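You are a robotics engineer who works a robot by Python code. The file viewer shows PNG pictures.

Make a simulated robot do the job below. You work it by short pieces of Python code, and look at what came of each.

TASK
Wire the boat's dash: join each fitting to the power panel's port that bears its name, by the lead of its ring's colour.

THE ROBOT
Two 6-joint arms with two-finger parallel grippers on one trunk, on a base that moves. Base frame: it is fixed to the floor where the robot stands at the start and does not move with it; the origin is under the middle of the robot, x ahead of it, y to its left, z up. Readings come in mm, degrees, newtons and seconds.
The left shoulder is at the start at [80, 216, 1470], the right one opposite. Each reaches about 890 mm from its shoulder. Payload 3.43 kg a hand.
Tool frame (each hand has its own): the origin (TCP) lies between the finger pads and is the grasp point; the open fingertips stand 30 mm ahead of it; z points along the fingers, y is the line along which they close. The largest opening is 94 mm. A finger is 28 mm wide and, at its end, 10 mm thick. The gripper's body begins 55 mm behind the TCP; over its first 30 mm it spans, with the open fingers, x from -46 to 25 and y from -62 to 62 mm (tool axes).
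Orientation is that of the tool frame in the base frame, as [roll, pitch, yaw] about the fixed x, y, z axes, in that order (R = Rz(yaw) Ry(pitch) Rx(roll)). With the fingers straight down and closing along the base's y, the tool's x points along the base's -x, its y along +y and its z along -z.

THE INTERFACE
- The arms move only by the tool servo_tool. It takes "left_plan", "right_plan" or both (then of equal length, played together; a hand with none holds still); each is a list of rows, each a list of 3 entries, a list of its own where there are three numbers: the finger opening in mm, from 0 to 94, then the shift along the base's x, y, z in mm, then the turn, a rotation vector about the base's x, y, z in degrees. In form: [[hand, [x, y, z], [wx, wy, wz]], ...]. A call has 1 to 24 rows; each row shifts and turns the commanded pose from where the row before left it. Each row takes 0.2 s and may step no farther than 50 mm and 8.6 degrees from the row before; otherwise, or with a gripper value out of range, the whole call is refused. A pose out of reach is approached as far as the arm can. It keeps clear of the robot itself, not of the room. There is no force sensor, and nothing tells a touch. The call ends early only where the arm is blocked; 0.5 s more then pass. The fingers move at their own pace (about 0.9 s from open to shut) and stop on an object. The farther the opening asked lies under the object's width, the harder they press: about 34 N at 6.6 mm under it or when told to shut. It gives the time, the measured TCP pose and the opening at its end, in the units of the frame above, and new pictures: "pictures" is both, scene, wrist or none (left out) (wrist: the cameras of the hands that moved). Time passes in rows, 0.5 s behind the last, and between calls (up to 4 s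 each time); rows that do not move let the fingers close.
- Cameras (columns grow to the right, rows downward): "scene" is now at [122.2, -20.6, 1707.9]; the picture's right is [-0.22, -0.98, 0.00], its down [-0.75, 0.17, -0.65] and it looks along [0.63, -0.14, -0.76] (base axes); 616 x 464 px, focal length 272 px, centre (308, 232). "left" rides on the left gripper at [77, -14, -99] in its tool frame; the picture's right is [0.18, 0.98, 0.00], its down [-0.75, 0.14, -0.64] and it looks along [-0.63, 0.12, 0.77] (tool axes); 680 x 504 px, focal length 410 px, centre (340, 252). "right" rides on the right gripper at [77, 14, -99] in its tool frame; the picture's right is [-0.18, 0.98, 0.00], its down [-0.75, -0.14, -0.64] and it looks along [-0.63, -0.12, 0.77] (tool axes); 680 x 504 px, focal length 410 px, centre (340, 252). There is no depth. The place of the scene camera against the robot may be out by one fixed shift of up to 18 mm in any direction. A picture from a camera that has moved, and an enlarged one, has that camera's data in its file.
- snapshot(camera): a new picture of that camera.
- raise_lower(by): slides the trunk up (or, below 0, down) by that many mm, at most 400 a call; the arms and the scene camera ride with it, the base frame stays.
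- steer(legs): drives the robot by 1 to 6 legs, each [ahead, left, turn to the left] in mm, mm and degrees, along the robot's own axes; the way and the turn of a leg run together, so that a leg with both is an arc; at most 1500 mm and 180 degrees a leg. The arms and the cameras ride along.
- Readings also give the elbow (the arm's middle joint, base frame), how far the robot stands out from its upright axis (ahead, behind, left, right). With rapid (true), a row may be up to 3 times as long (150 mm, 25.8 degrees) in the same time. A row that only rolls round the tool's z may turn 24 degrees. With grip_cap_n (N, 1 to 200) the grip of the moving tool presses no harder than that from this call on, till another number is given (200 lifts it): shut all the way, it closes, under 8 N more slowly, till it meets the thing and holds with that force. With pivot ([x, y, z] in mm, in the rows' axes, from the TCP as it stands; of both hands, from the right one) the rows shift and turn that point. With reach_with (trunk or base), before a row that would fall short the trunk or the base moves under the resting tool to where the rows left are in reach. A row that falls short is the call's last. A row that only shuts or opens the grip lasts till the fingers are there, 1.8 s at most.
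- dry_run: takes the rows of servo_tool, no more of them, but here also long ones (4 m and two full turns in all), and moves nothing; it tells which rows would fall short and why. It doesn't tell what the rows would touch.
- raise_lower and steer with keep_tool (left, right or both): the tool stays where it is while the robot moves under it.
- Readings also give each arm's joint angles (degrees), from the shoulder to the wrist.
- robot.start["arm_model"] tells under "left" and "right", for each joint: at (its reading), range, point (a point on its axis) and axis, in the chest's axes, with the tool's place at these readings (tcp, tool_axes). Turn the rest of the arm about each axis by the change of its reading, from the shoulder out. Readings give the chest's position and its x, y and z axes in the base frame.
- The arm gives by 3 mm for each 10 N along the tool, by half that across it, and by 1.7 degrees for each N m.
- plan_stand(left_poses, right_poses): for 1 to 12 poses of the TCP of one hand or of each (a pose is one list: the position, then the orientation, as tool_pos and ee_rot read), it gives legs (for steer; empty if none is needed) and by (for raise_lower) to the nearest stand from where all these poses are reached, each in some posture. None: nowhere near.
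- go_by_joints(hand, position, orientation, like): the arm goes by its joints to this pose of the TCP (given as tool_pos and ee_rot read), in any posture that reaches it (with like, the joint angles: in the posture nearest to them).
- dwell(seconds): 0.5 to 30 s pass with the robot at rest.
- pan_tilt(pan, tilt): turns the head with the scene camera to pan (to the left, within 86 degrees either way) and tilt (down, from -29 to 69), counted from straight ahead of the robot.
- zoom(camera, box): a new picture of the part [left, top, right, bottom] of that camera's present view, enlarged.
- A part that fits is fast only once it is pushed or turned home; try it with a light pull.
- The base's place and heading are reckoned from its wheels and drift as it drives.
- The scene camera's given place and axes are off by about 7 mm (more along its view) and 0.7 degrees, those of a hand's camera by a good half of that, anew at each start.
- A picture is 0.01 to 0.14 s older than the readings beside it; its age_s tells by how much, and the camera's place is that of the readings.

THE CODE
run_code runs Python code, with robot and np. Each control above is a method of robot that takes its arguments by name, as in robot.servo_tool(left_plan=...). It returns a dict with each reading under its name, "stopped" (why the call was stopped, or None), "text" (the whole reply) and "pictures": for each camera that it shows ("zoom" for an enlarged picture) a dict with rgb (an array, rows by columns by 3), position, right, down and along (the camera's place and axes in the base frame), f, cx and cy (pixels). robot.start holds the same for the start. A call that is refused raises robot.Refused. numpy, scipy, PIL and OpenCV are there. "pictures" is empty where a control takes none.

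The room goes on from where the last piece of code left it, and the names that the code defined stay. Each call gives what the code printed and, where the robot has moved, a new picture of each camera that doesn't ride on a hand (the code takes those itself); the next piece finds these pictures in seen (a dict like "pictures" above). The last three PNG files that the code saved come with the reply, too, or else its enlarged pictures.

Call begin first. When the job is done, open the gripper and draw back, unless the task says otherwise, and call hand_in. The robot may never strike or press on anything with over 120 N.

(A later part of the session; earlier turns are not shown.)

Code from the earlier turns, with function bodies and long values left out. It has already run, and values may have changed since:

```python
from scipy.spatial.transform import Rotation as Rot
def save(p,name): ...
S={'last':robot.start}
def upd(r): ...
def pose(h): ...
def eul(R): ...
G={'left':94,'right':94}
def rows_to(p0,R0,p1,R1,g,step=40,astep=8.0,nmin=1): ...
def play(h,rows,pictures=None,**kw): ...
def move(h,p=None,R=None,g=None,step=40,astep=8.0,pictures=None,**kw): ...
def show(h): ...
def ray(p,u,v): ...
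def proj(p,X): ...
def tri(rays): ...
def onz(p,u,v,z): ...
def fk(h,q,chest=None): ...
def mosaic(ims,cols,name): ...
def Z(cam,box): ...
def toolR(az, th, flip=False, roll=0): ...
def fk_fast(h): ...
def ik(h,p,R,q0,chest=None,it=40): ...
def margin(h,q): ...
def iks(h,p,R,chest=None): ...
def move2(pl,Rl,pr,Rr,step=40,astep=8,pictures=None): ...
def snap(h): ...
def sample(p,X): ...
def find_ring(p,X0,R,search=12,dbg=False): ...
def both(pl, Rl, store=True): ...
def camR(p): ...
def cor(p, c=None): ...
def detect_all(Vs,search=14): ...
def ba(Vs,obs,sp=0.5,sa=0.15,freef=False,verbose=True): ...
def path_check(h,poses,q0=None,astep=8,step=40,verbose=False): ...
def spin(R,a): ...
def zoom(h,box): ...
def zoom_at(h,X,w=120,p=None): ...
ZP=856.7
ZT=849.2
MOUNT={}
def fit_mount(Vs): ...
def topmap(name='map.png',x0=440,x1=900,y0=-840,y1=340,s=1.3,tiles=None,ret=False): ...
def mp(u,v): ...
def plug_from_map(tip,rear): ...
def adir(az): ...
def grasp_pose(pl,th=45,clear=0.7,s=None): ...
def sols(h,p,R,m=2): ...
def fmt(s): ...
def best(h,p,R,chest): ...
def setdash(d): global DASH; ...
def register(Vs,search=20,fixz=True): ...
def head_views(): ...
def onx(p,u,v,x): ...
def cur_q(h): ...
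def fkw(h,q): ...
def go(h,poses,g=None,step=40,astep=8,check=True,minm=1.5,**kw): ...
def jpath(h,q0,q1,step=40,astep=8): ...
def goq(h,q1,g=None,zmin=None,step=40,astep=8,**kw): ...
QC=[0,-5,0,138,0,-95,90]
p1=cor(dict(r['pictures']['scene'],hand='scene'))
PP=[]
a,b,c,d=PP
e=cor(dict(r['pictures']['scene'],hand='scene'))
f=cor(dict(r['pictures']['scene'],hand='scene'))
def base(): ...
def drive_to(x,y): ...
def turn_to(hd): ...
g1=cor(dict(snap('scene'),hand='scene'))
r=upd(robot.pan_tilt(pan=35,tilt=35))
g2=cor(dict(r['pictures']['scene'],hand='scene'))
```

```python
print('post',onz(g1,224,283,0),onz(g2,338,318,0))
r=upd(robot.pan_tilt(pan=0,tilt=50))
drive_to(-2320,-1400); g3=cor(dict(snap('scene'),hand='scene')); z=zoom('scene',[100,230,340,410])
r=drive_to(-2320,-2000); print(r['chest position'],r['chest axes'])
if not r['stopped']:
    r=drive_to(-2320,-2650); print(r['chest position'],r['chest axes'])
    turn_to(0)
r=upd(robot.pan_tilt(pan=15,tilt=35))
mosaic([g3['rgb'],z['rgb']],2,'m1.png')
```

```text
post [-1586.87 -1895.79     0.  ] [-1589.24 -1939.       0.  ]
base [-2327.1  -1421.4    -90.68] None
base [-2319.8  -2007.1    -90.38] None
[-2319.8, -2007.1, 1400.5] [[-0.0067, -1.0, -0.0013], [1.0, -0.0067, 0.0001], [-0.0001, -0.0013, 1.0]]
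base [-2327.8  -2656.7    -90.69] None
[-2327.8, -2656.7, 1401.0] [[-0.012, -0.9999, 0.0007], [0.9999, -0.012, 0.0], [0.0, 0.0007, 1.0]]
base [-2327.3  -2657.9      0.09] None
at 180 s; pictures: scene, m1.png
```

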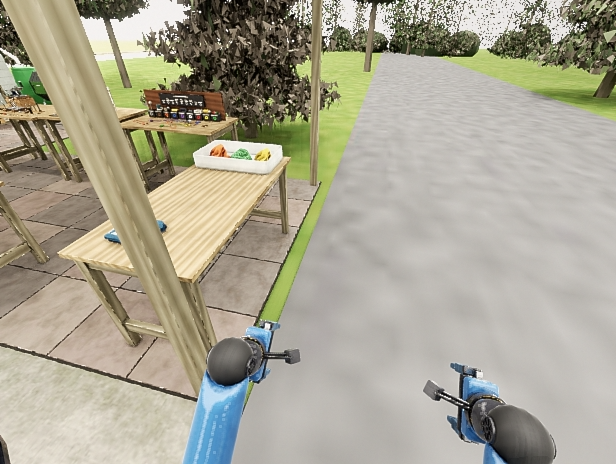

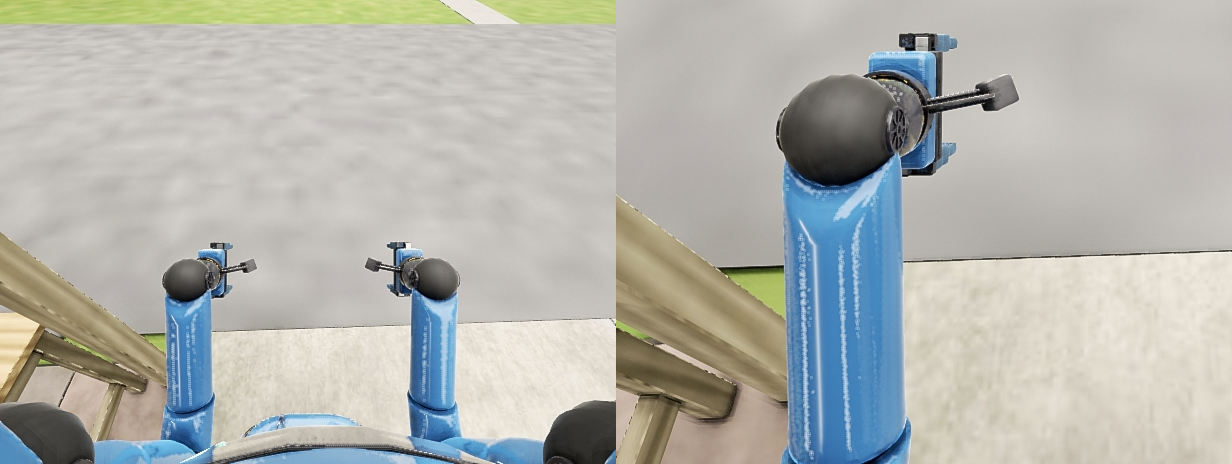

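```python
g=cor(dict(seen['scene'],hand='scene')); print('post2',onz(g,314,186,0),'laundry',onz(g,291,158,805),onz(g,196,280,805))
r=drive_to(620,-2600)
turn_to(90)
r=upd(robot.pan_tilt(pan=0,tilt=40))
```

```text
post2 [ 1182.79 -1837.44     0.  ] laundry [   50.21 -1884.49   805.  ] [-1496.74 -1939.08   805.  ]
base [  671.6  -2572.2      1.27] None
base [  671.6  -2572.2     90.94] None
at 209 s; pictures: scene
```

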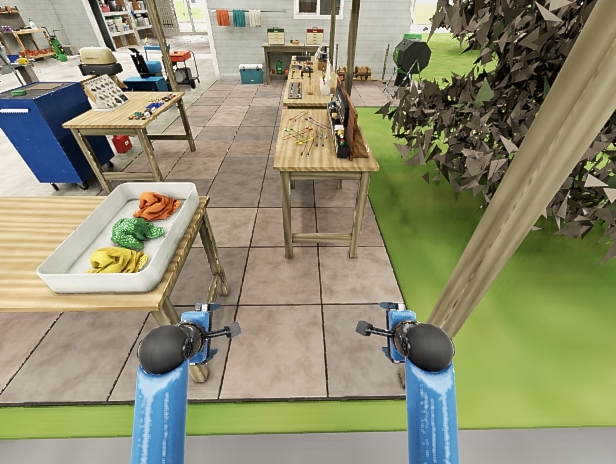

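```python
g=cor(dict(seen['scene'],hand='scene'))
print('laundry corners',onz(g,158,303,805),onz(g,209,198,805))
print('table corners',onz(g,274,166,ZT),onz(g,378,166,ZT),'legs',onz(g,289,258,0),onz(g,354,257,0))
o,d=ray(g,432,330); print('post ray',[onz(g,430,325,z) for z in (0,200,400)], [o+d*((-1830-o[1])/d[1]) for o,d in (ray(g,430,325),ray(g,480,215),ray(g,560,80))])
z=zoom('scene',[260,70,420,190])
```

```text
laundry corners [  108.98 -1850.68   805.  ] [   95.79 -1148.53   805.  ]
table corners [ 434.59 -835.92  849.2 ] [1106.62 -818.76  849.2 ] legs [ 499.17 -831.76    0.  ] [1052.19 -810.32    0.  ]
post ray [array([ 1489.75, -1442.13,    -0.  ]), array([ 1390.04, -1562.37,   200.  ]), array([ 1290.33, -1682.61,   400.  ])] [array([ 1168.11, -1830.  ,   645.16]), array([ 1137.95, -1830.  ,  1210.64]), array([ 1156.83, -1830.  ,  1544.46])]
at 209 s; pictures: 181_zoom.png
```

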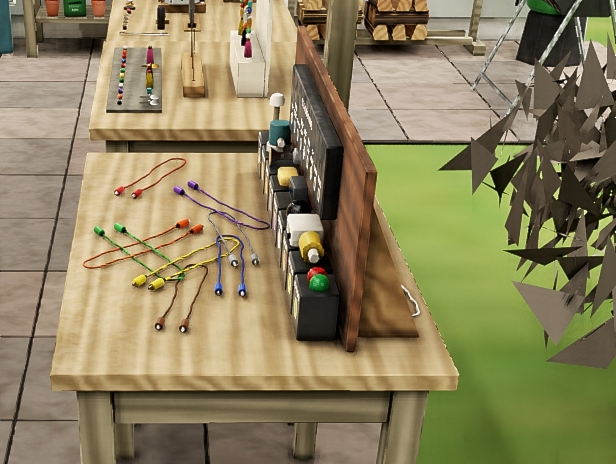

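```python
r=upd(robot.pan_tilt(pan=0,tilt=50))
drive_to(615,-2450); turn_to(90)
drive_to(615,-1900); g4=cor(dict(snap('scene'),hand='scene'))
drive_to(615,-1400); print(S['last']['text'])
mosaic([g4['rgb']],1,'m1.png')
```

```text
base [  613.3  -2449.5     90.95] None
base [  612.7  -2449.1     89.98] None
base [  617.   -1895.1     90.08] None
base [  617.8  -1386.6     90.02] None
t: 223.1
left_tool_pos: [402.9, -920.3, 1064.4]
left_ee_rot: [-142.2, -0.1, 0.1]
left_finger_gap: 93.8
left_joint angles: [-0.3, -5.4, 0.0, 138.4, -0.2, -95.2, 90.3]
left_elbow: [402.2, -1302.1, 1035.5]
right_tool_pos: [832.8, -915.5, 1064.4]
right_ee_rot: [141.8, 0.1, 179.9]
right_finger_gap: 93.9
right_joint angles: [-0.3, -5.0, 0.0, 137.7, -0.3, -94.7, 90.3]
right_elbow: [832.3, -1302.6, 1036.4]
trunk travel left (down, up): [-732.0, 108.0]
robot x, y, heading: [617.1, -1388.2, 90.2]
stands out: [533.0, 367.0, 351.0, 375.0]
chest position: [617.8, -1386.6, 1402.1]
chest axes: [[-0.0003, 1.0, 0.0008], [-1.0, -0.0003, 0.0], [0.0, -0.0008, 1.0]]
head pan, tilt: [0.0, 50.0]
at 223 s; pictures: scene, m1.png
```

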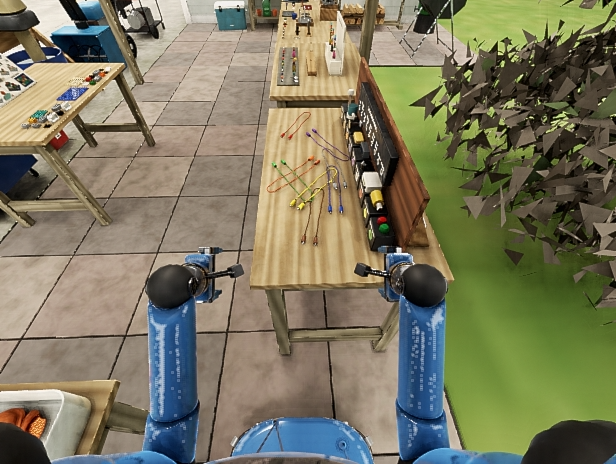

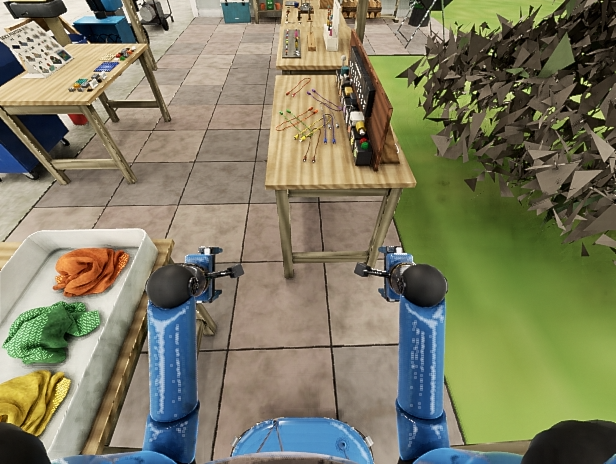

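```python
print(fkw('right',[0,20,0,135,0,-100,0])[0], fkw('right',[0,25,0,130,0,-110,0])[0])
goq('right',[0,25,0,132,0,-105,0],zmin=1000); show('right')
drive_to(617,-1330); drive_to(880,-1310); print(S['last']['text'])
r=upd(robot.pan_tilt(pan=-10,tilt=50))
z=zoom('scene',[250,130,450,280])
```

```text
[ 833.15 -812.25 1229.6 ] [ 833.15 -807.24 1217.31]
right [832.4, -798.8, 1240.2] [179.9, 52.1, -89.7] gap 93.9 J [0.1, 25.0, 0.0, 132.3, 0.4, -105.2, -0.2] t 225.8
base [  617.   -1326.5     90.07] None
base [  888.7  -1313.8     90.44] None
t: 230.0
left_tool_pos: [669.7, -849.3, 1064.1]
left_ee_rot: [-142.2, 0.0, 0.5]
left_finger_gap: 93.8
left_joint angles: [-0.3, -5.4, 0.0, 138.4, -0.2, -95.2, 90.3]
left_elbow: [668.9, -1232.2, 1039.8]
right_tool_pos: [1100.5, -727.8, 1239.0]
right_ee_rot: [179.6, 52.2, -89.8]
right_finger_gap: 93.9
right_joint angles: [0.1, 24.9, 0.0, 132.3, 0.3, -105.0, 0.1]
right_elbow: [1101.7, -1045.8, 1085.4]
trunk travel left (down, up): [-732.0, 108.0]
robot x, y, heading: [890.3, -1316.2, 90.6]
stands out: [618.0, 408.0, 351.0, 353.0]
chest position: [888.7, -1313.8, 1400.5]
chest axes: [[-0.0076, 1.0, -0.0003], [-1.0, -0.0076, 0.0016], [0.0016, 0.0003, 1.0]]
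head pan, tilt: [0.0, 50.0]
at 231 s; pictures: scene, 193_zoom.png
```

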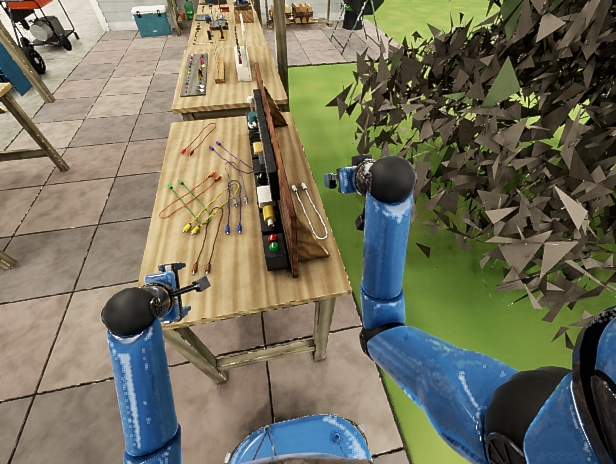

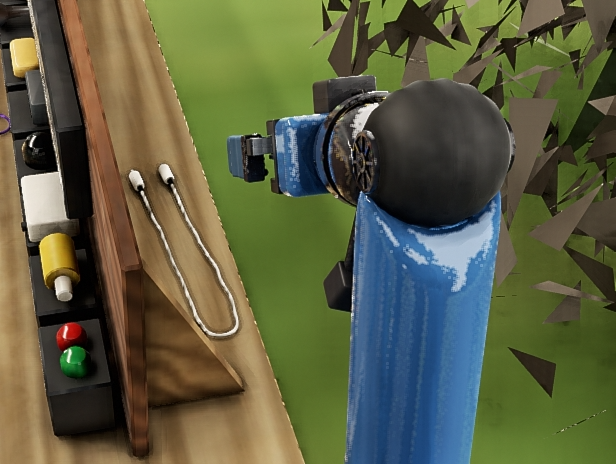

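```python
drive_to(888,-1210)
z=zoom('scene',[230,170,400,298]); zs=z
print(path_check('right',[([1085,-680,1130],toolR(90,20)),([1085,-640,1020],toolR(90,5))],verbose=True))
g=cor(dict(snap('scene'),hand='scene'))
```

```text
base [  888.6  -1208.2     90.41] None
[  -2.   22.    0.  124.   -1. -126.    2.] -11
[  -2.   24.    0.   98.   -0. -118.    2.] -3
(np.float64(-11.423933990501013), array([  -1.86,   24.18,    0.  ,   98.43,   -0.22, -117.53,    2.15]))
at 233 s; pictures: scene, 196_zoom.png
```

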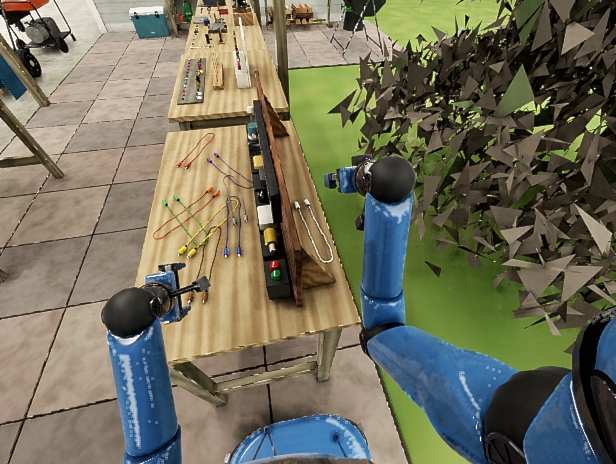

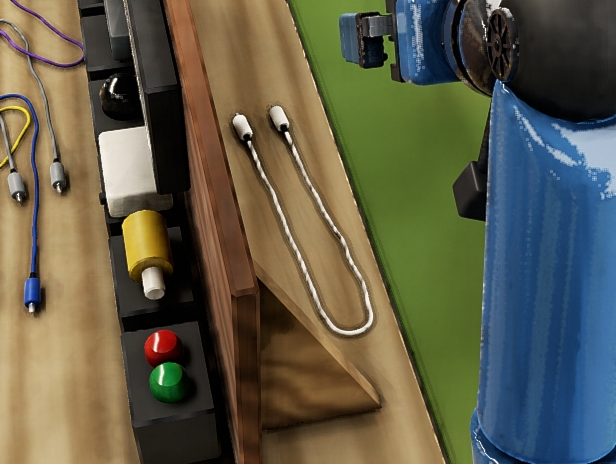

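```python
for n,(u,v) in dict(loop=(350,333),outer1=(368,300),outer2=(350,262),inner=(318,308),plug0=(277,117),plug1=(242,127)).items(): print(n,onz(zs,u,v,ZT+2))
for n,(u,v) in dict(brace=(380,405),edge0=(290,5),edge1=(445,460)).items(): print(n,onz(zs,u,v,ZT))
for n,(u,v) in dict(bt0=(232,295),bt1=(257,292)).items(): print(n,onz(zs,u,v,1147))
print('table end',onz(g,167,361,ZT),onz(g,360,320,ZT))
r=upd(robot.raise_lower(by=80))
ps=[([1085,-620,1150],toolR(90,30)),([1085,-600,1000],toolR(90,0))]
print(path_check('right',ps,verbose=True))
```

```text
loop [1057.38 -584.96  851.2 ]
outer1 [1083.1  -550.18  851.2 ]
outer2 [1075.71 -501.34  851.2 ]
inner [1032.78 -551.42  851.2 ]
plug0 [1037.92 -282.87  851.2 ]
plug1 [ 995.96 -292.4   851.2 ]
brace [1068.01 -664.38  849.2 ]
edge0 [1089.13  -81.47  849.2 ]
edge1 [1111.48 -726.71  849.2 ]
bt0 [ 931.8  -732.64 1147.  ]
bt1 [ 947.35 -732.94 1147.  ]
table end [ 562.34 -824.56  849.2 ] [1112.11 -802.82  849.2 ]
[  -2.   17.    0.  114.   -1. -101.    2.] 14
[  -2.   29.    0.   71.    0. -101.    2.] 14
(np.float64(10.615472148370955), array([  -1.59,   29.22,    0.  ,   71.42,    0.01, -100.66,    2.  ]))
at 235 s; pictures: scene
```

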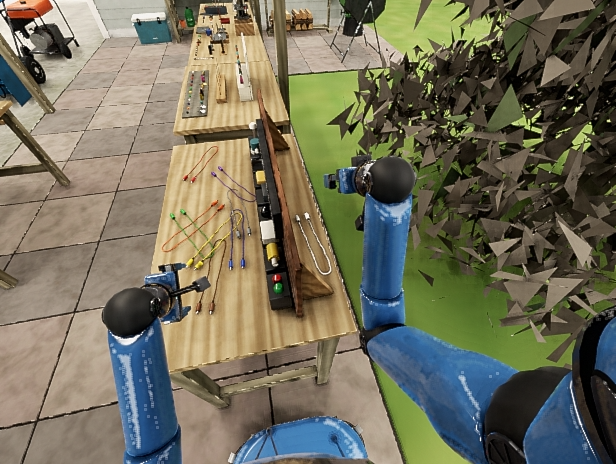

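```python
def tool_est(h,p=None):
    # tool pose from the camera's stated pose, blended with the reading
    p=p or snap(h); q=dict(p); q.update(p.get('raw',{})); T,Rm=MOUNT[h]
    u,_,vt=np.linalg.svd(camR(q)); R=u@vt@Rm.T
    R=Rot.from_matrix([R,p['tR']]).mean([0.7,0.3]).as_matrix()
    P=np.array(q['position'])-R@T
    return 0.85*P+0.15*p['tp'],R
go('right',[([1085,-600,1150],toolR(90,30)),([1083,-555,1000],toolR(92,0))],g=36)
a=cor(snap('right'))
go('right',[([1083,-555,930],toolR(92,0))])
b=cor(snap('right')); print(tool_est('right',b)[0]); show('right')
zs=zoom_at('scene',[1070,-550,880],100)
mosaic([a['rgb'],b['rgb'],zs['rgb']],2,'m1.png')
```

```text
[1083.11 -552.94  929.61]
right [1084.0, -553.4, 930.2] [-179.9, -0.2, -87.9] gap 36.0 J [-1.7, 42.4, 0.0, 35.4, -0.1, -77.9, 0.1] t 237.9
at 238 s; pictures: scene, m1.png
```

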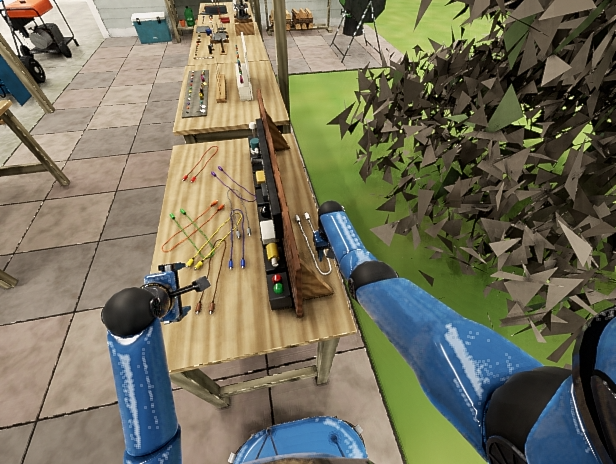

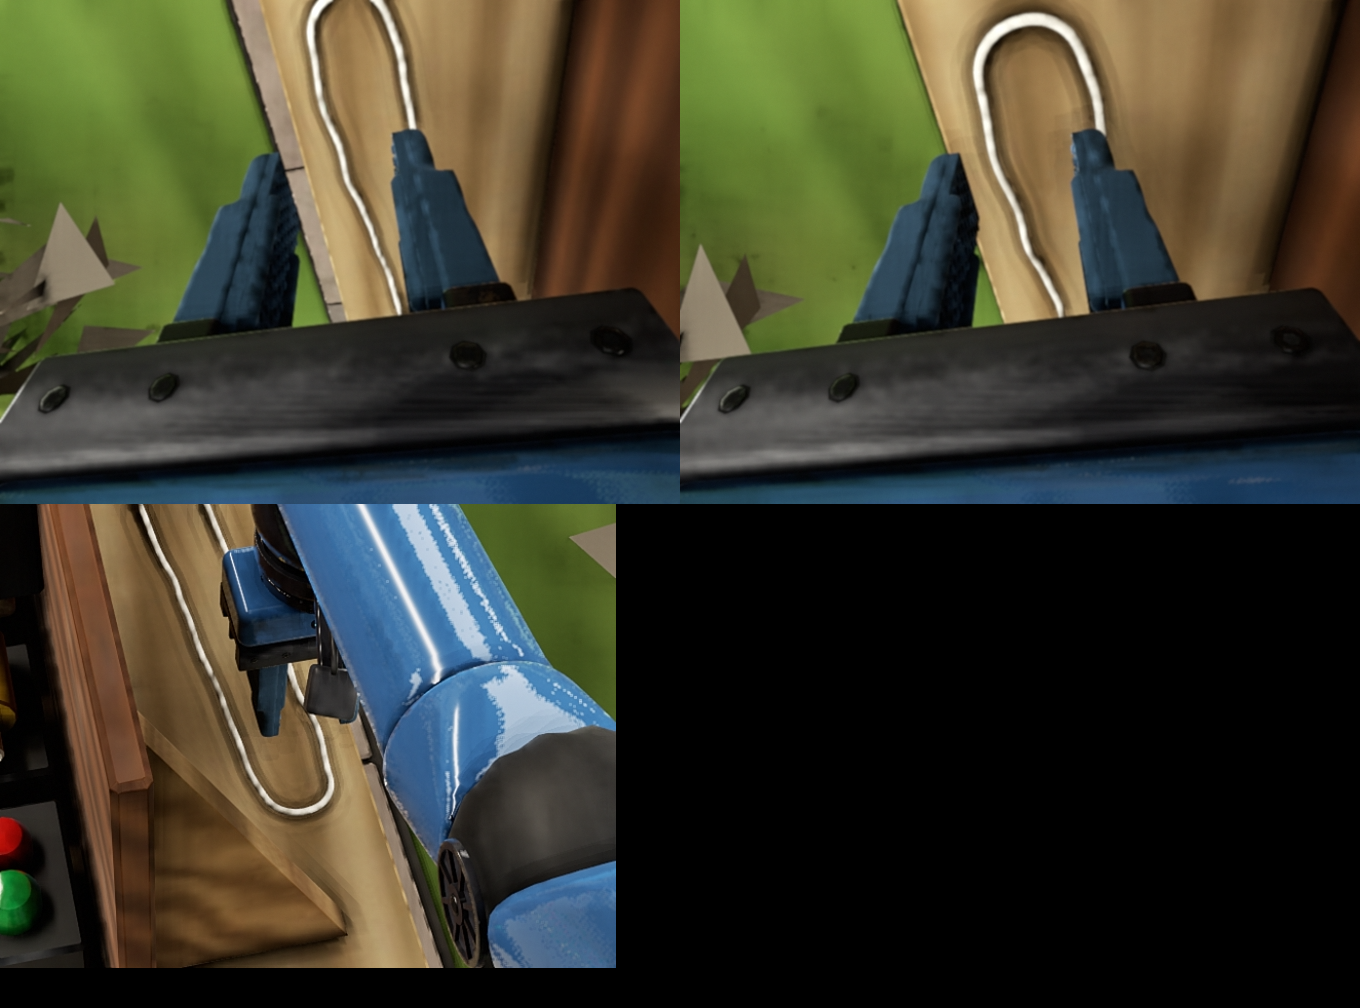

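```python
for uv in [(298,70),(303,120),(311,160),(330,198)]: print(onz(b,*uv,ZT+2))
print(tri([ray(b,350,19),ray(zs,298,307)]))
def exact(h,p,R,tol=0.45,atol=0.3,n=3,**kw):
    # move, then correct by the camera based estimate
    for i in range(n):
        s=snap(h); P,Rc=tool_est(h,s); d=np.array(p,float)-P; w=Rot.from_matrix(R@Rc.T).as_rotvec(degrees=True)
        if np.linalg.norm(d)<tol and np.linalg.norm(w)<atol: break
        r=play(h,rows_to(P,Rc,p,R,G[h],**kw))
        if 'out of reach' in r['text'] or r['stopped']: print(r['text'])
    else:
        s=snap(h); P,Rc=tool_est(h,s)
    return s,P,Rc
c=onz(b,303,120,ZT+2)
s,P,Rc=exact('right',[c[0],c[1],900],toolR(94,0)); print(P,eul(Rc))
r=play('right',[[28,[0,0,(880.2-P[2])/3],[0,0,0]]]*3); s=snap('right'); print(tool_est('right',s)[0])
r=play('right',[[0,[0,0,0],[0,0,0]]]); show('right'); s2=snap('right')
r=play('right',[[0,[0,0,10],[0,0,0]]]*4); show('right'); s3=snap('right')
mosaic([s['rgb'],s2['rgb'],s3['rgb']],2,'m1.png')
```

```text
[1097.47 -577.53  851.2 ]
[1099.81 -556.65  851.2 ]
[1100.1  -537.07  851.2 ]
[1094.73 -514.96  851.2 ]
(array([1065.83, -589.31,  852.94]), [8.93, 8.93])
[1098.42 -556.42  899.73] [-179.85   -0.11  -85.93]
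[1098.   -556.58  898.66]
right [1098.1, -557.6, 899.3] [-179.9, 0.2, -85.9] gap 0.1 J [-0.2, 50.5, 0.0, 12.9, -0.1, -63.3, -3.4] t 241.7
right [1099.3, -555.3, 939.3] [-179.9, 0.1, -85.9] gap 0.1 J [-0.1, 40.2, 0.0, 41.2, -0.1, -81.5, -3.6] t 242.9
at 243 s; pictures: scene, m1.png
```

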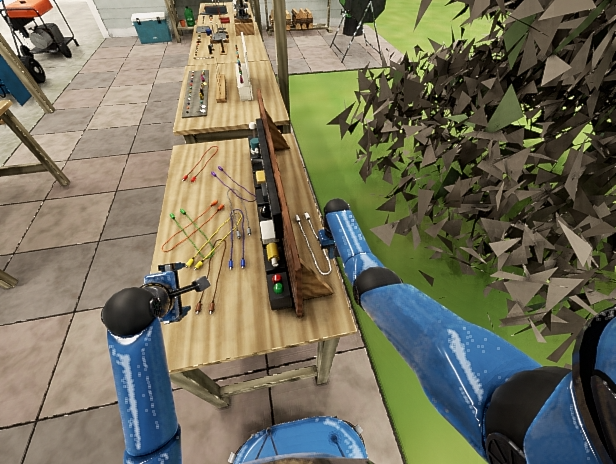

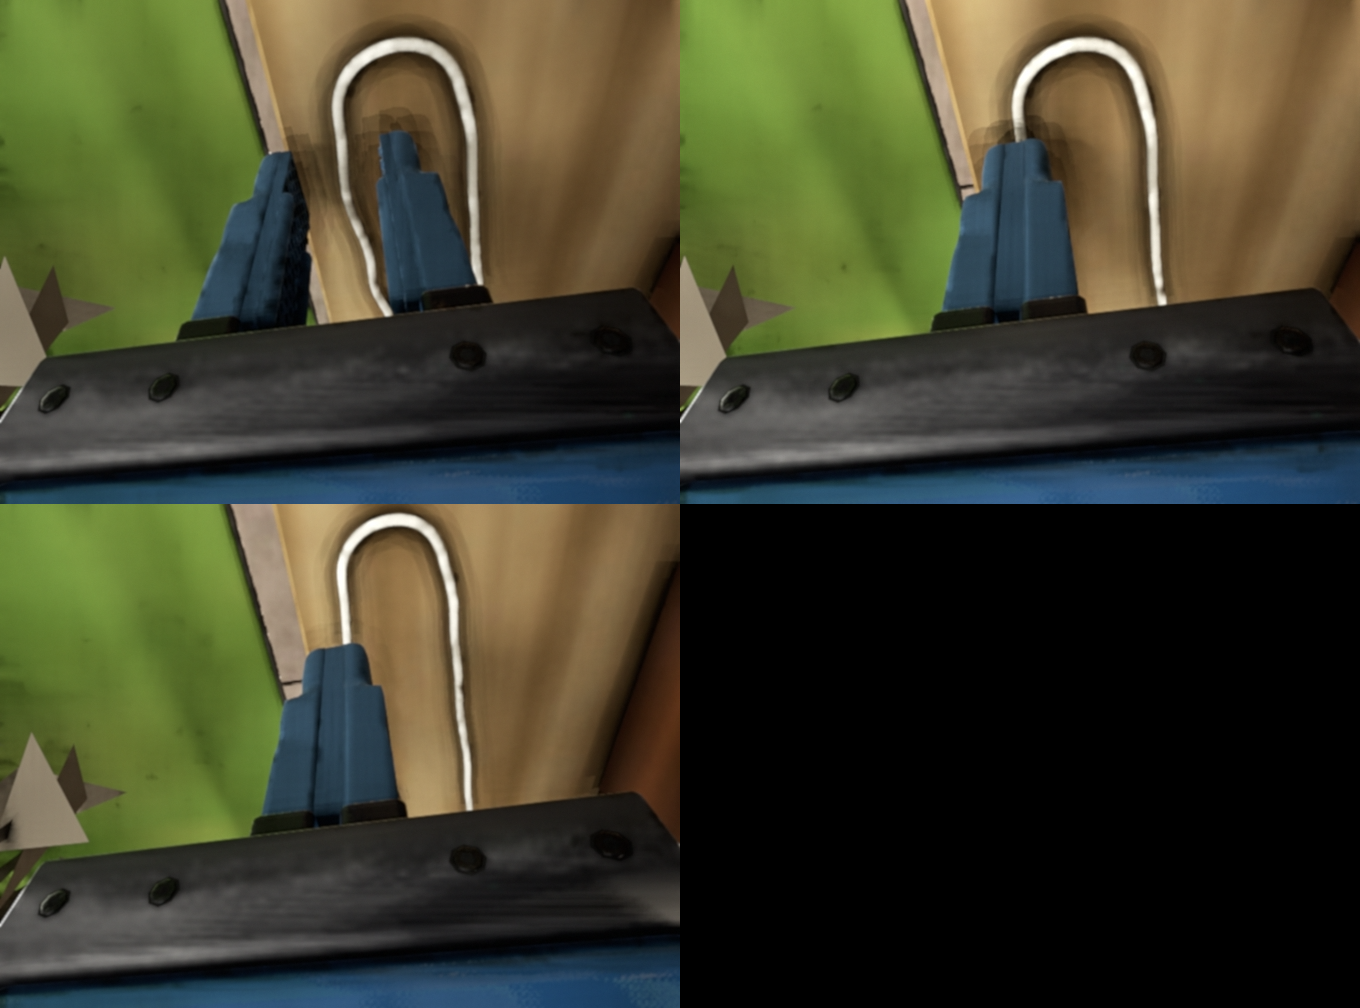

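```python
r=play('right',[[28,[0,0,15],[0,0,0]]]*3)
r=upd(robot.raise_lower(by=-70)); show('right'); show('left')
print(path_check('right',[([c[0],c[1],879],toolR(94,0))],verbose=True))
s,P,Rc=exact('right',[c[0],c[1],895],toolR(94,0)); print(P,eul(Rc))
r=play('right',[[28,[0,0,(880.0-P[2])/3],[0,0,0]]]*3); s=snap('right'); print(tool_est('right',s)[0], 'out of reach' in r['text'])
r=play('right',[[0,[0,0,0],[0,0,0]]]); show('right'); s2=snap('right')
r=play('right',[[0,[0,0,10],[0,0,0]]]*4); show('right'); s3=snap('right')
mosaic([s['rgb'],s2['rgb'],s3['rgb']],2,'m1.png')
```

```text
right [1098.6, -556.7, 914.7] [-179.9, 0.1, -85.9] gap 28.1 J [-0.1, 38.0, 0.0, 53.5, -0.1, -91.4, -3.6] t 245.3
left [670.6, -743.0, 1073.2] [-142.1, 0.0, 0.5] gap 93.8 J [-0.2, -5.4, 0.0, 138.3, -0.2, -95.0, 90.3] t 245.3
[  0.  39.   0.  44.   0. -84.  -4.] 31
(np.float64(31.32766461643196), array([  0.04,  39.39,   0.  ,  44.3 ,   0.  , -83.67,  -3.64]))
[1099.77 -556.81  895.92] [-179.89   -0.02  -86.32]
[1099.66 -557.26  879.23] False
right [1098.7, -557.6, 878.8] [-180.0, 0.0, -86.4] gap 3.2 J [-0.1, 39.3, 0.0, 44.8, 0.0, -84.0, -3.0] t 248.9
right [1100.3, -559.4, 919.4] [-179.9, 0.0, -86.4] gap 3.1 J [0.0, 37.5, 0.0, 55.3, -0.1, -92.7, -3.2] t 250.1
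at 250 s; pictures: scene, m1.png
```

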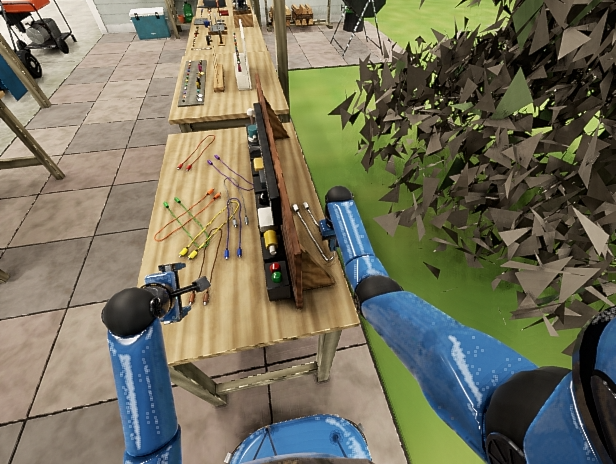

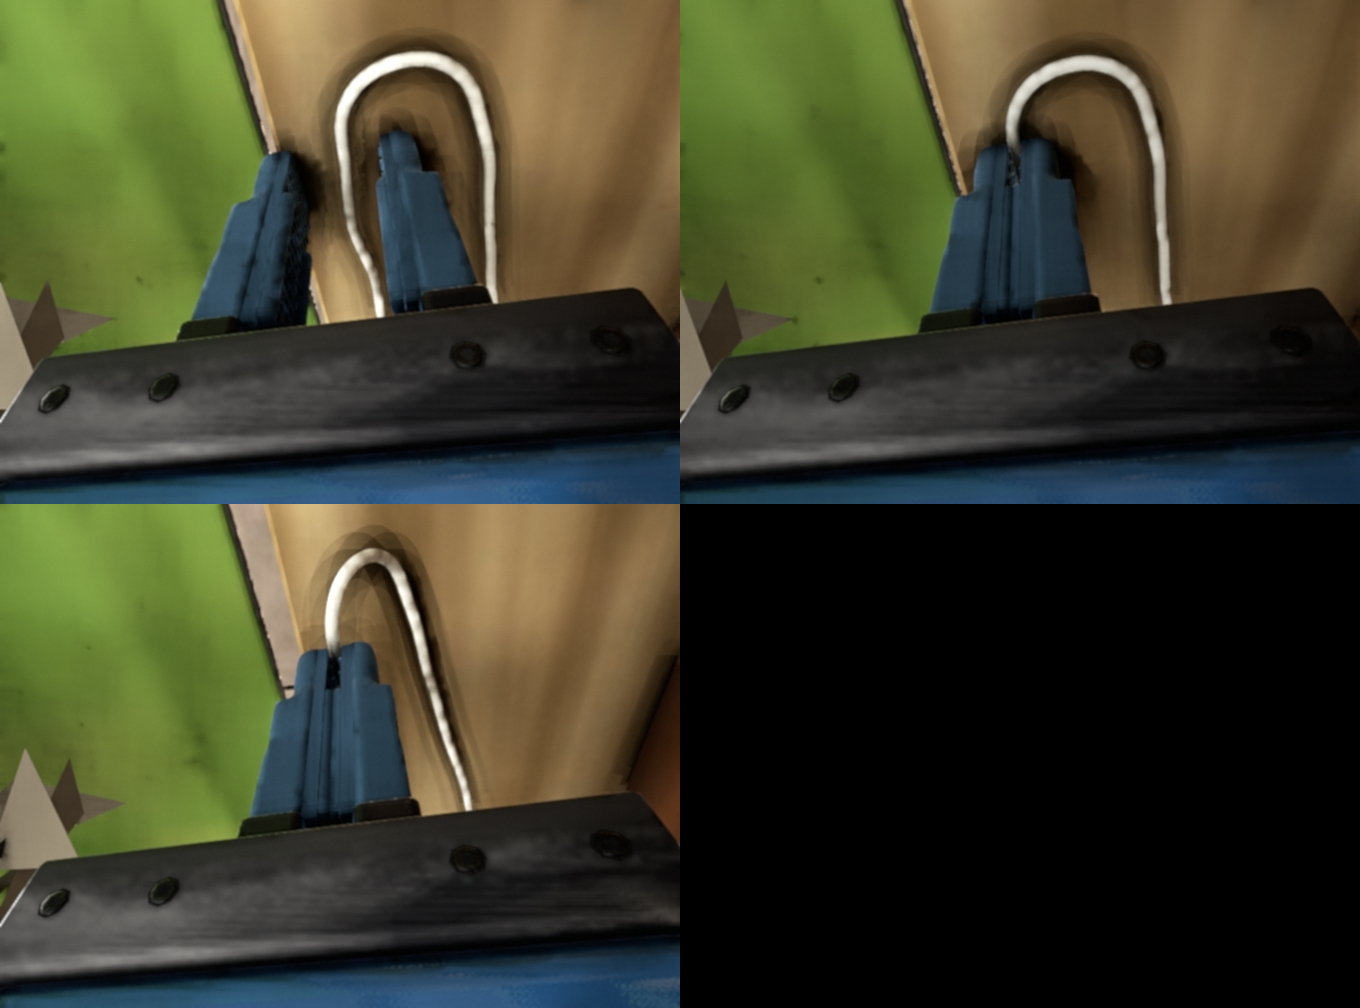

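```python
g=cor(dict(seen['scene'],hand='scene')); off=np.array([17,-6,0])
print('brown',onz(g,204,304,ZP)+off,onz(g,189,303,ZP)+off,'edge',onz(g,168,364,ZT)+off,onz(g,360,322,ZT)+off,'front edge',onz(g,163,150,ZT)+off,onz(g,139,270,ZT)+off,'box',onz(g,267,301,ZT)+off)
ps=[([1085,-520,1000],toolR(92,10)),([1075,-470,1150],toolR(90,35)),([1070,-470,1300],toolR(90,60))]
print(path_check('right',ps,verbose=True))
go('right',ps,step=20); show('right')
r=upd(robot.raise_lower(by=80)); show('right')
ps=[([1070,-480,1600],toolR(90,90))]
print(path_check('right',ps,verbose=True))
go('right',ps,step=20); show('right')
r=upd(robot.pan_tilt(pan=-5,tilt=35))
```

```text
brown [ 665.4 -677.2  856.7] [ 619.18 -665.98  856.7 ] edge [ 578.42 -835.96  849.2 ] [1130.54 -811.45  849.2 ] front edge [400.66 218.13 849.2 ] [ 435.72 -508.86  849.2 ] box [ 858.83 -696.24  849.2 ]
[ -1.  39.   0.  67.   0. -95.  -0.] 20
[ -3.  40.   0.  86.  -2. -91.   2.] 24
[ -4.  41.   0. 103.  -3. -85.   2.] 30
(np.float64(19.477586437704943), array([ -3.6 ,  41.31,   0.  , 103.45,  -3.48, -84.81,   2.31]))
right [1070.2, -470.1, 1300.8] [180.0, 60.2, -90.0] gap 3.1 J [-3.6, 41.6, 0.0, 103.3, -3.4, -84.8, 2.3] t 254.7
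right [1069.3, -469.4, 1381.2] [179.8, 59.9, -90.0] gap 3.1 J [-3.6, 42.0, 0.0, 103.2, -3.4, -85.2, 2.3] t 256.3
[ -4.  54.   0. 109.  -5. -73.   1.] 38
(np.float64(30.992970599611354), array([ -3.97,  54.31,   0.  , 108.84,  -4.57, -73.2 ,   1.31]))
right [1070.6, -478.8, 1601.3] [-107.9, 89.9, -17.8] gap 3.1 J [-3.7, 54.4, 0.0, 108.8, -4.2, -73.2, 1.2] t 259.0
at 260 s; pictures: scene
```

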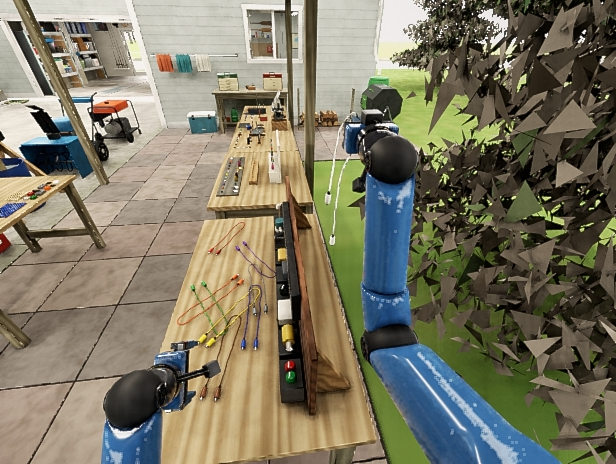

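```python
g=cor(dict(seen['scene'],hand='scene'))
def ony(p,u,v,y):
    o,d=ray(p,u,v); return o+d*(y-o[1])/d[1]
low=ony(g,333,246,-455); print(low,ony(g,328,206,-455))
goq('left',[35,5,0,138,0,-100,90],zmin=1000); show('left')
if low[2]>1190:
    ps=[([900,-500,1600],toolR(105,90)),([780,-560,1600],toolR(115,90))]
    print(path_check('right',ps,verbose=True)); go('right',ps,step=15); show('right')
r=upd(robot.pan_tilt(pan=5,tilt=40))
```

```text
[1020.4 -455.  1263. ] [ 998.78 -455.   1398.46]
left [423.3, -780.3, 1209.1] [-137.0, 0.0, 35.3] gap 93.8 J [35.0, 4.8, 0.0, 137.8, 0.1, -99.5, 89.9] t 263.4
[-19.  55.   0. 106.  -5. -71.   1.] 41
[-31.  55.   0. 108.  -7. -72.   2.] 39
(np.float64(37.97025020716772), array([-31.49,  54.65,   0.  , 107.66,  -7.24, -72.43,   2.19]))
right [780.4, -560.6, 1598.3] [101.0, 89.9, -144.2] gap 3.1 J [-31.6, 54.6, 0.0, 107.6, -7.6, -72.4, 2.4] t 268.3
at 269 s; pictures: scene
```

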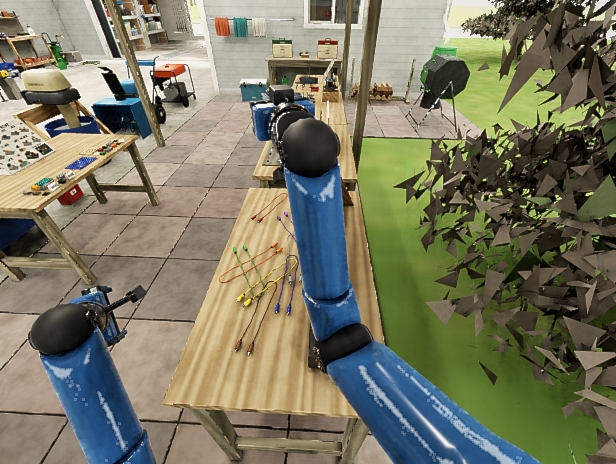

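```python
drive_to(680,-1290); show('right')
ps=[([740,-735,1420],toolR(105,75)),([760,-745,1290],toolR(105,60))]
print(path_check('right',ps,verbose=True)); go('right',ps,step=15); show('right')
r=upd(robot.raise_lower(by=-60,keep_tool='right'))
r=upd(robot.pan_tilt(pan=0,tilt=50)); r=upd(robot.dwell(seconds=3))
z=zoom('scene',[220,150,460,330])
```

```text
base [  684.   -1294.      90.16] None
right [577.9, -643.8, 1599.4] [88.5, 89.9, -156.9] gap 3.1 J [-31.6, 54.6, 0.0, 107.6, -7.6, -72.4, 2.4] t 274.4
[-20.  25.   0. 140.  -5. -90.   1.] 7
[-17.  12.   0. 136.  -2. -88.   1.] 11
(np.float64(7.454395966854094), array([-17.25,  12.23,   0.  , 136.02,  -2.13, -88.26,   1.18]))
right [759.4, -747.3, 1290.2] [179.8, 60.0, -75.3] gap 3.1 J [-17.4, 12.0, 0.0, 136.5, -2.2, -88.5, 1.5] t 280.9
at 287 s; pictures: scene, 253_zoom.png
```

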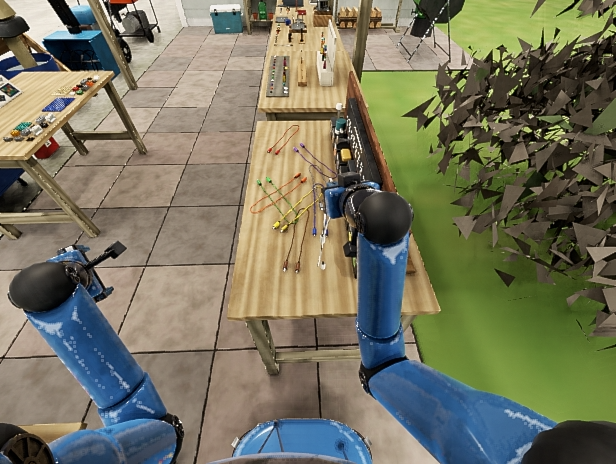

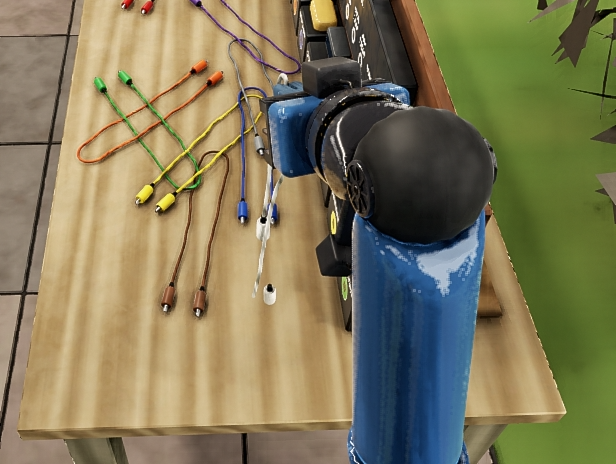

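```python
ims=[]
for i in range(3):
    r=upd(robot.dwell(seconds=4.3)); ims.append(zoom('scene',[285,205,365,285])['rgb'])
ims.append(snap('right')['rgb'])
mosaic(ims,2,'m1.png')
```

```text
at 303 s; pictures: scene, m1.png
```

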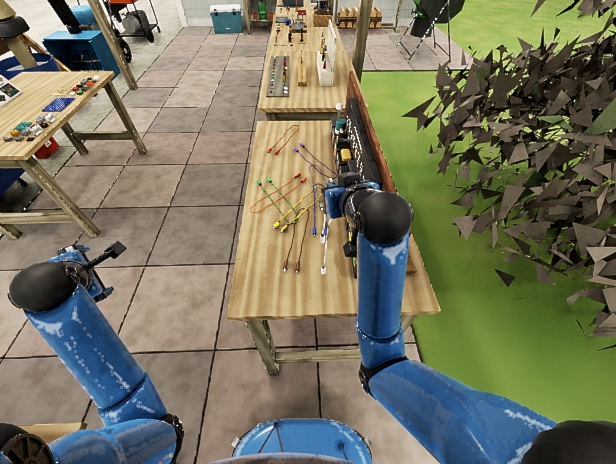

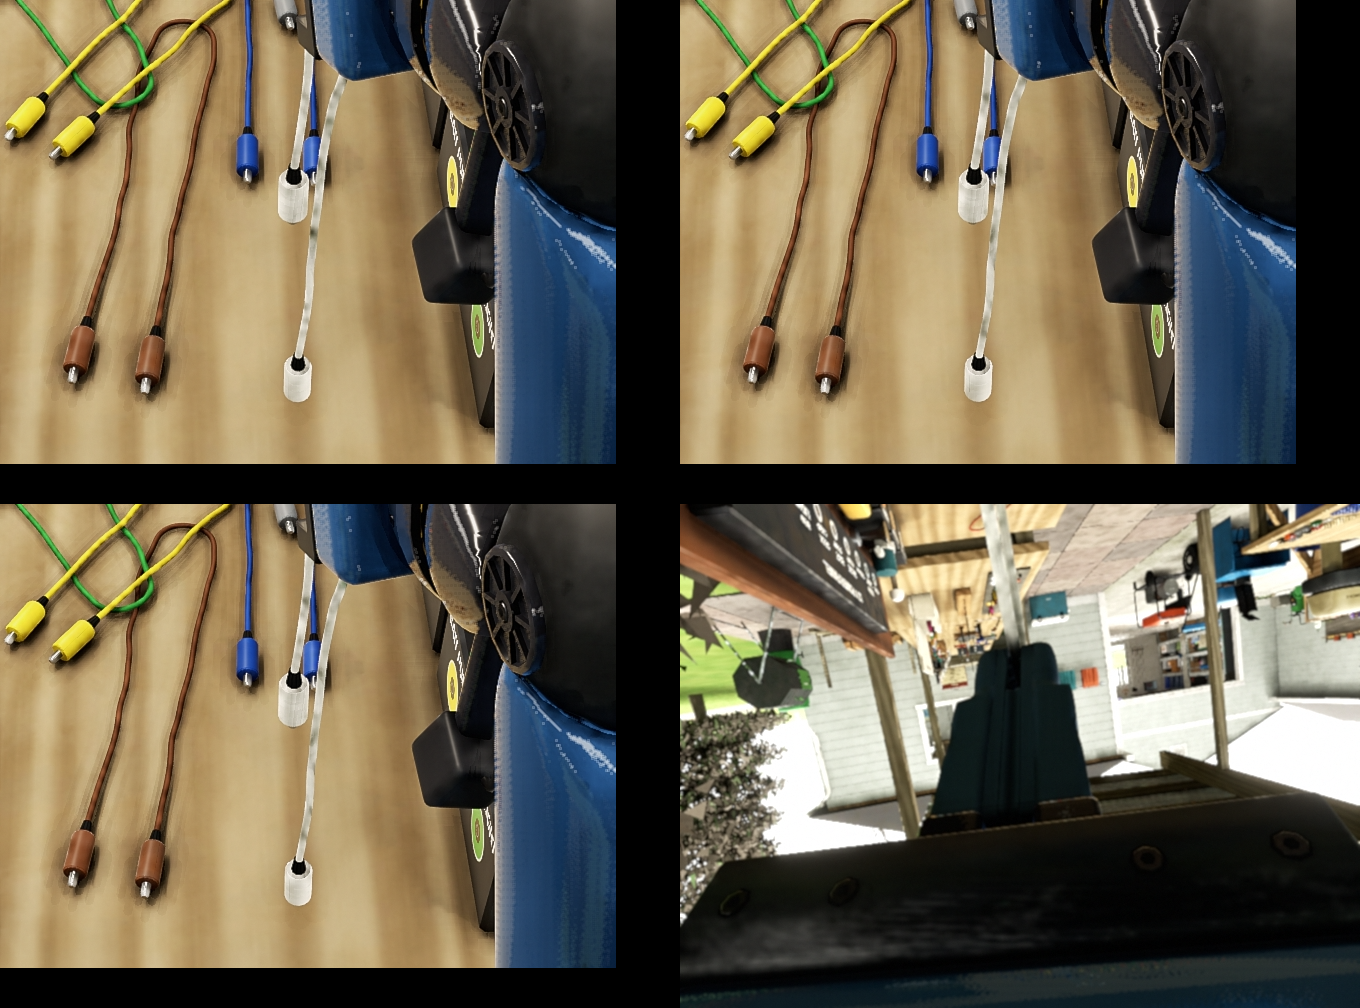

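```python
z=zoom('scene',[285,205,365,285])
print(ony(z,297,400,-722),ony(z,293,222,-715))
ps=[([790,-765,1270],toolR(105,58)),([790,-765,1205],toolR(105,50)),([770,-765,1170],toolR(105,47)),([740,-765,1140],toolR(108,45))]
print(path_check('right',ps,verbose=True)); go('right',ps,step=8); show('right')
z=zoom('scene',[220,190,420,340])
```

```text
[ 731.38 -722.    922.52] [ 721.88 -715.   1074.36]
[ -12.   17.    0.  142.    2. -101.   -1.] 5
[-12.  12.   0. 137.   2. -99.  -1.] 10
[-16.   9.   0. 134.  -1. -96.   1.] 13
[-20.   8.   0. 129.  -1. -92.   1.] 18
(np.float64(4.594896874045958), array([-19.66,   8.05,   0.  , 129.11,  -1.29, -92.16,   1.25]))
right [741.1, -765.7, 1140.8] [179.9, 45.2, -71.9] gap 3.1 J [-19.5, 7.8, 0.0, 129.5, -1.0, -92.1, 1.1] t 309.6
at 310 s; pictures: scene, 263_zoom.png, 266_zoom.png
```

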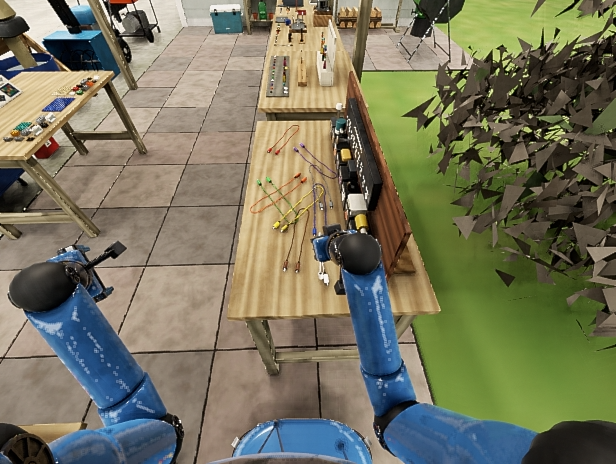

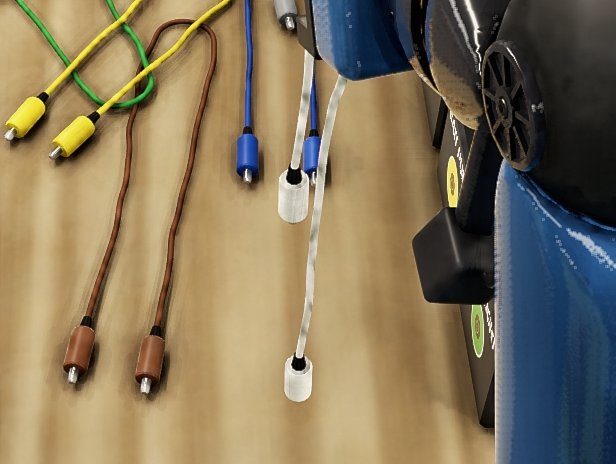

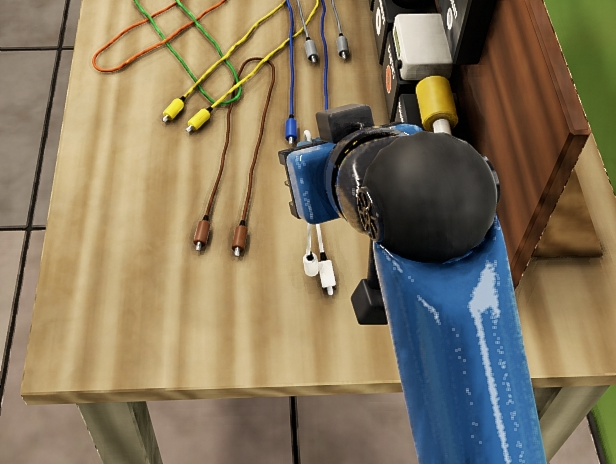

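```python
ps=[([745,-765,1070],toolR(108,40)),([700,-765,1030],toolR(112,35)),([620,-765,960],toolR(120,25)),([530,-765,895],toolR(130,15)),([515,-765,886],toolR(132,12))]
print(path_check('right',ps,verbose=True)); go('right',ps,step=10); show('right')
z=zoom('scene',[200,190,420,355])
```

```text
[-19.   4.   0. 122.  -1. -86.   1.] 25
[-24.   6.   0. 113.  -1. -84.   2.] 31
[-32.  14.   0.  92.  -1. -82.   2.] 33
[-39.  29.   0.  60.   0. -75.  -1.] 40
[-40.  34.   0.  51.   0. -73.  -2.] 42
(np.float64(21.212046781951585), array([-40.1 ,  34.03,   0.  ,  50.95,   0.38, -72.97,  -1.81]))
right [514.7, -765.2, 886.4] [-179.9, 11.8, -48.0] gap 3.1 J [-40.3, 34.2, 0.0, 50.7, 0.3, -73.1, -1.7] t 322.5
at 323 s; pictures: scene, 270_zoom.png
```

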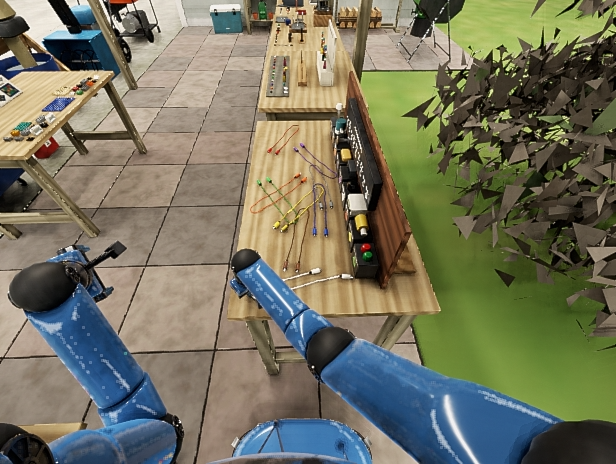

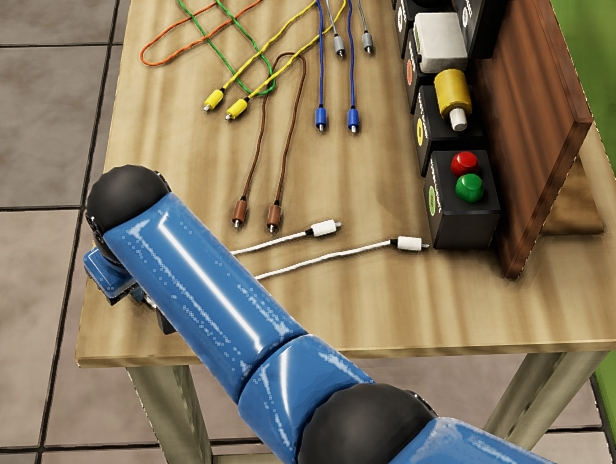

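```python
r=play('right',[[25,[0,0,0],[0,0,0]]])
go('right',[([520,-765,960],toolR(130,15)),([600,-790,1080],toolR(120,30))],step=20)
goq('right',QC,zmin=1000); goq('left',QC,zmin=1000)
r=upd(robot.raise_lower(by=1420-S['last']['chest position'][2])); print(r['text'])
z=zoom('scene',[200,190,420,355])
```

```text
t: 332.7
left_tool_pos: [463.8, -823.4, 1082.7]
left_ee_rot: [-142.2, 0.0, 0.4]
left_finger_gap: 93.8
left_joint angles: [0.1, -4.9, 0.0, 137.4, -0.1, -94.7, 89.9]
left_elbow: [468.4, -1209.6, 1058.9]
right_tool_pos: [895.7, -825.4, 1083.7]
right_ee_rot: [142.1, 0.1, -179.9]
right_finger_gap: 24.6
right_joint angles: [-0.1, -5.1, 0.0, 138.1, -0.1, -95.0, 90.0]
right_elbow: [901.1, -1207.9, 1058.6]
trunk travel left (down, up): [-749.0, 91.0]
robot x, y, heading: [685.7, -1292.9, 90.2]
stands out: [535.0, 345.0, 383.0, 341.0]
chest position: [682.0, -1295.0, 1420.4]
chest axes: [[-0.003, 1.0, 0.0], [-1.0, -0.003, -0.0001], [-0.0001, 0.0, 1.0]]
head pan, tilt: [0.0, 49.9]
at 333 s; pictures: scene, 277_zoom.png
```

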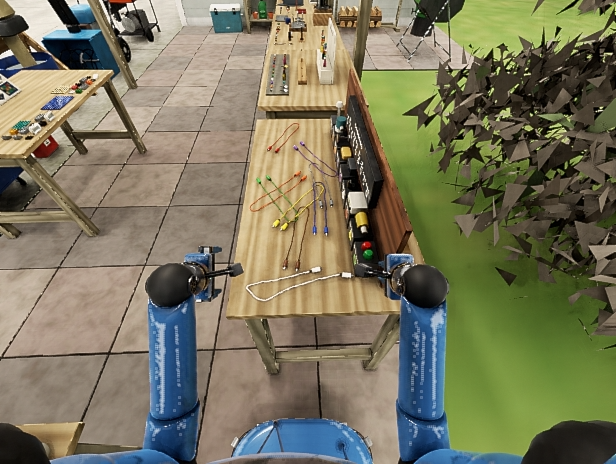

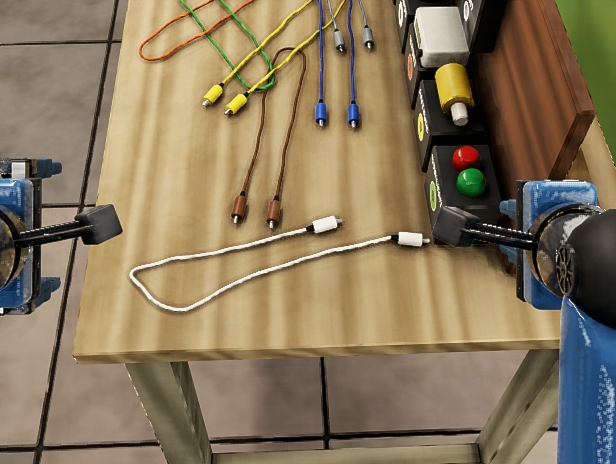

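```python
r=drive_to(620,-1400)
r=drive_to(617,-1900); g4=snap('scene')
r=drive_to(617,-2580)
r=turn_to(180)
r=upd(robot.pan_tilt(pan=-15,tilt=38))
mosaic([g4['rgb']],1,'m1.png')
```

```text
base [  616.8  -1401.5     90.26] None
base [  620.7  -1922.6     90.48] None
base [  617.2  -2584.7     90.73] None
base [  615.7  -2589.1    179.57] None
at 347 s; pictures: scene, m1.png
```

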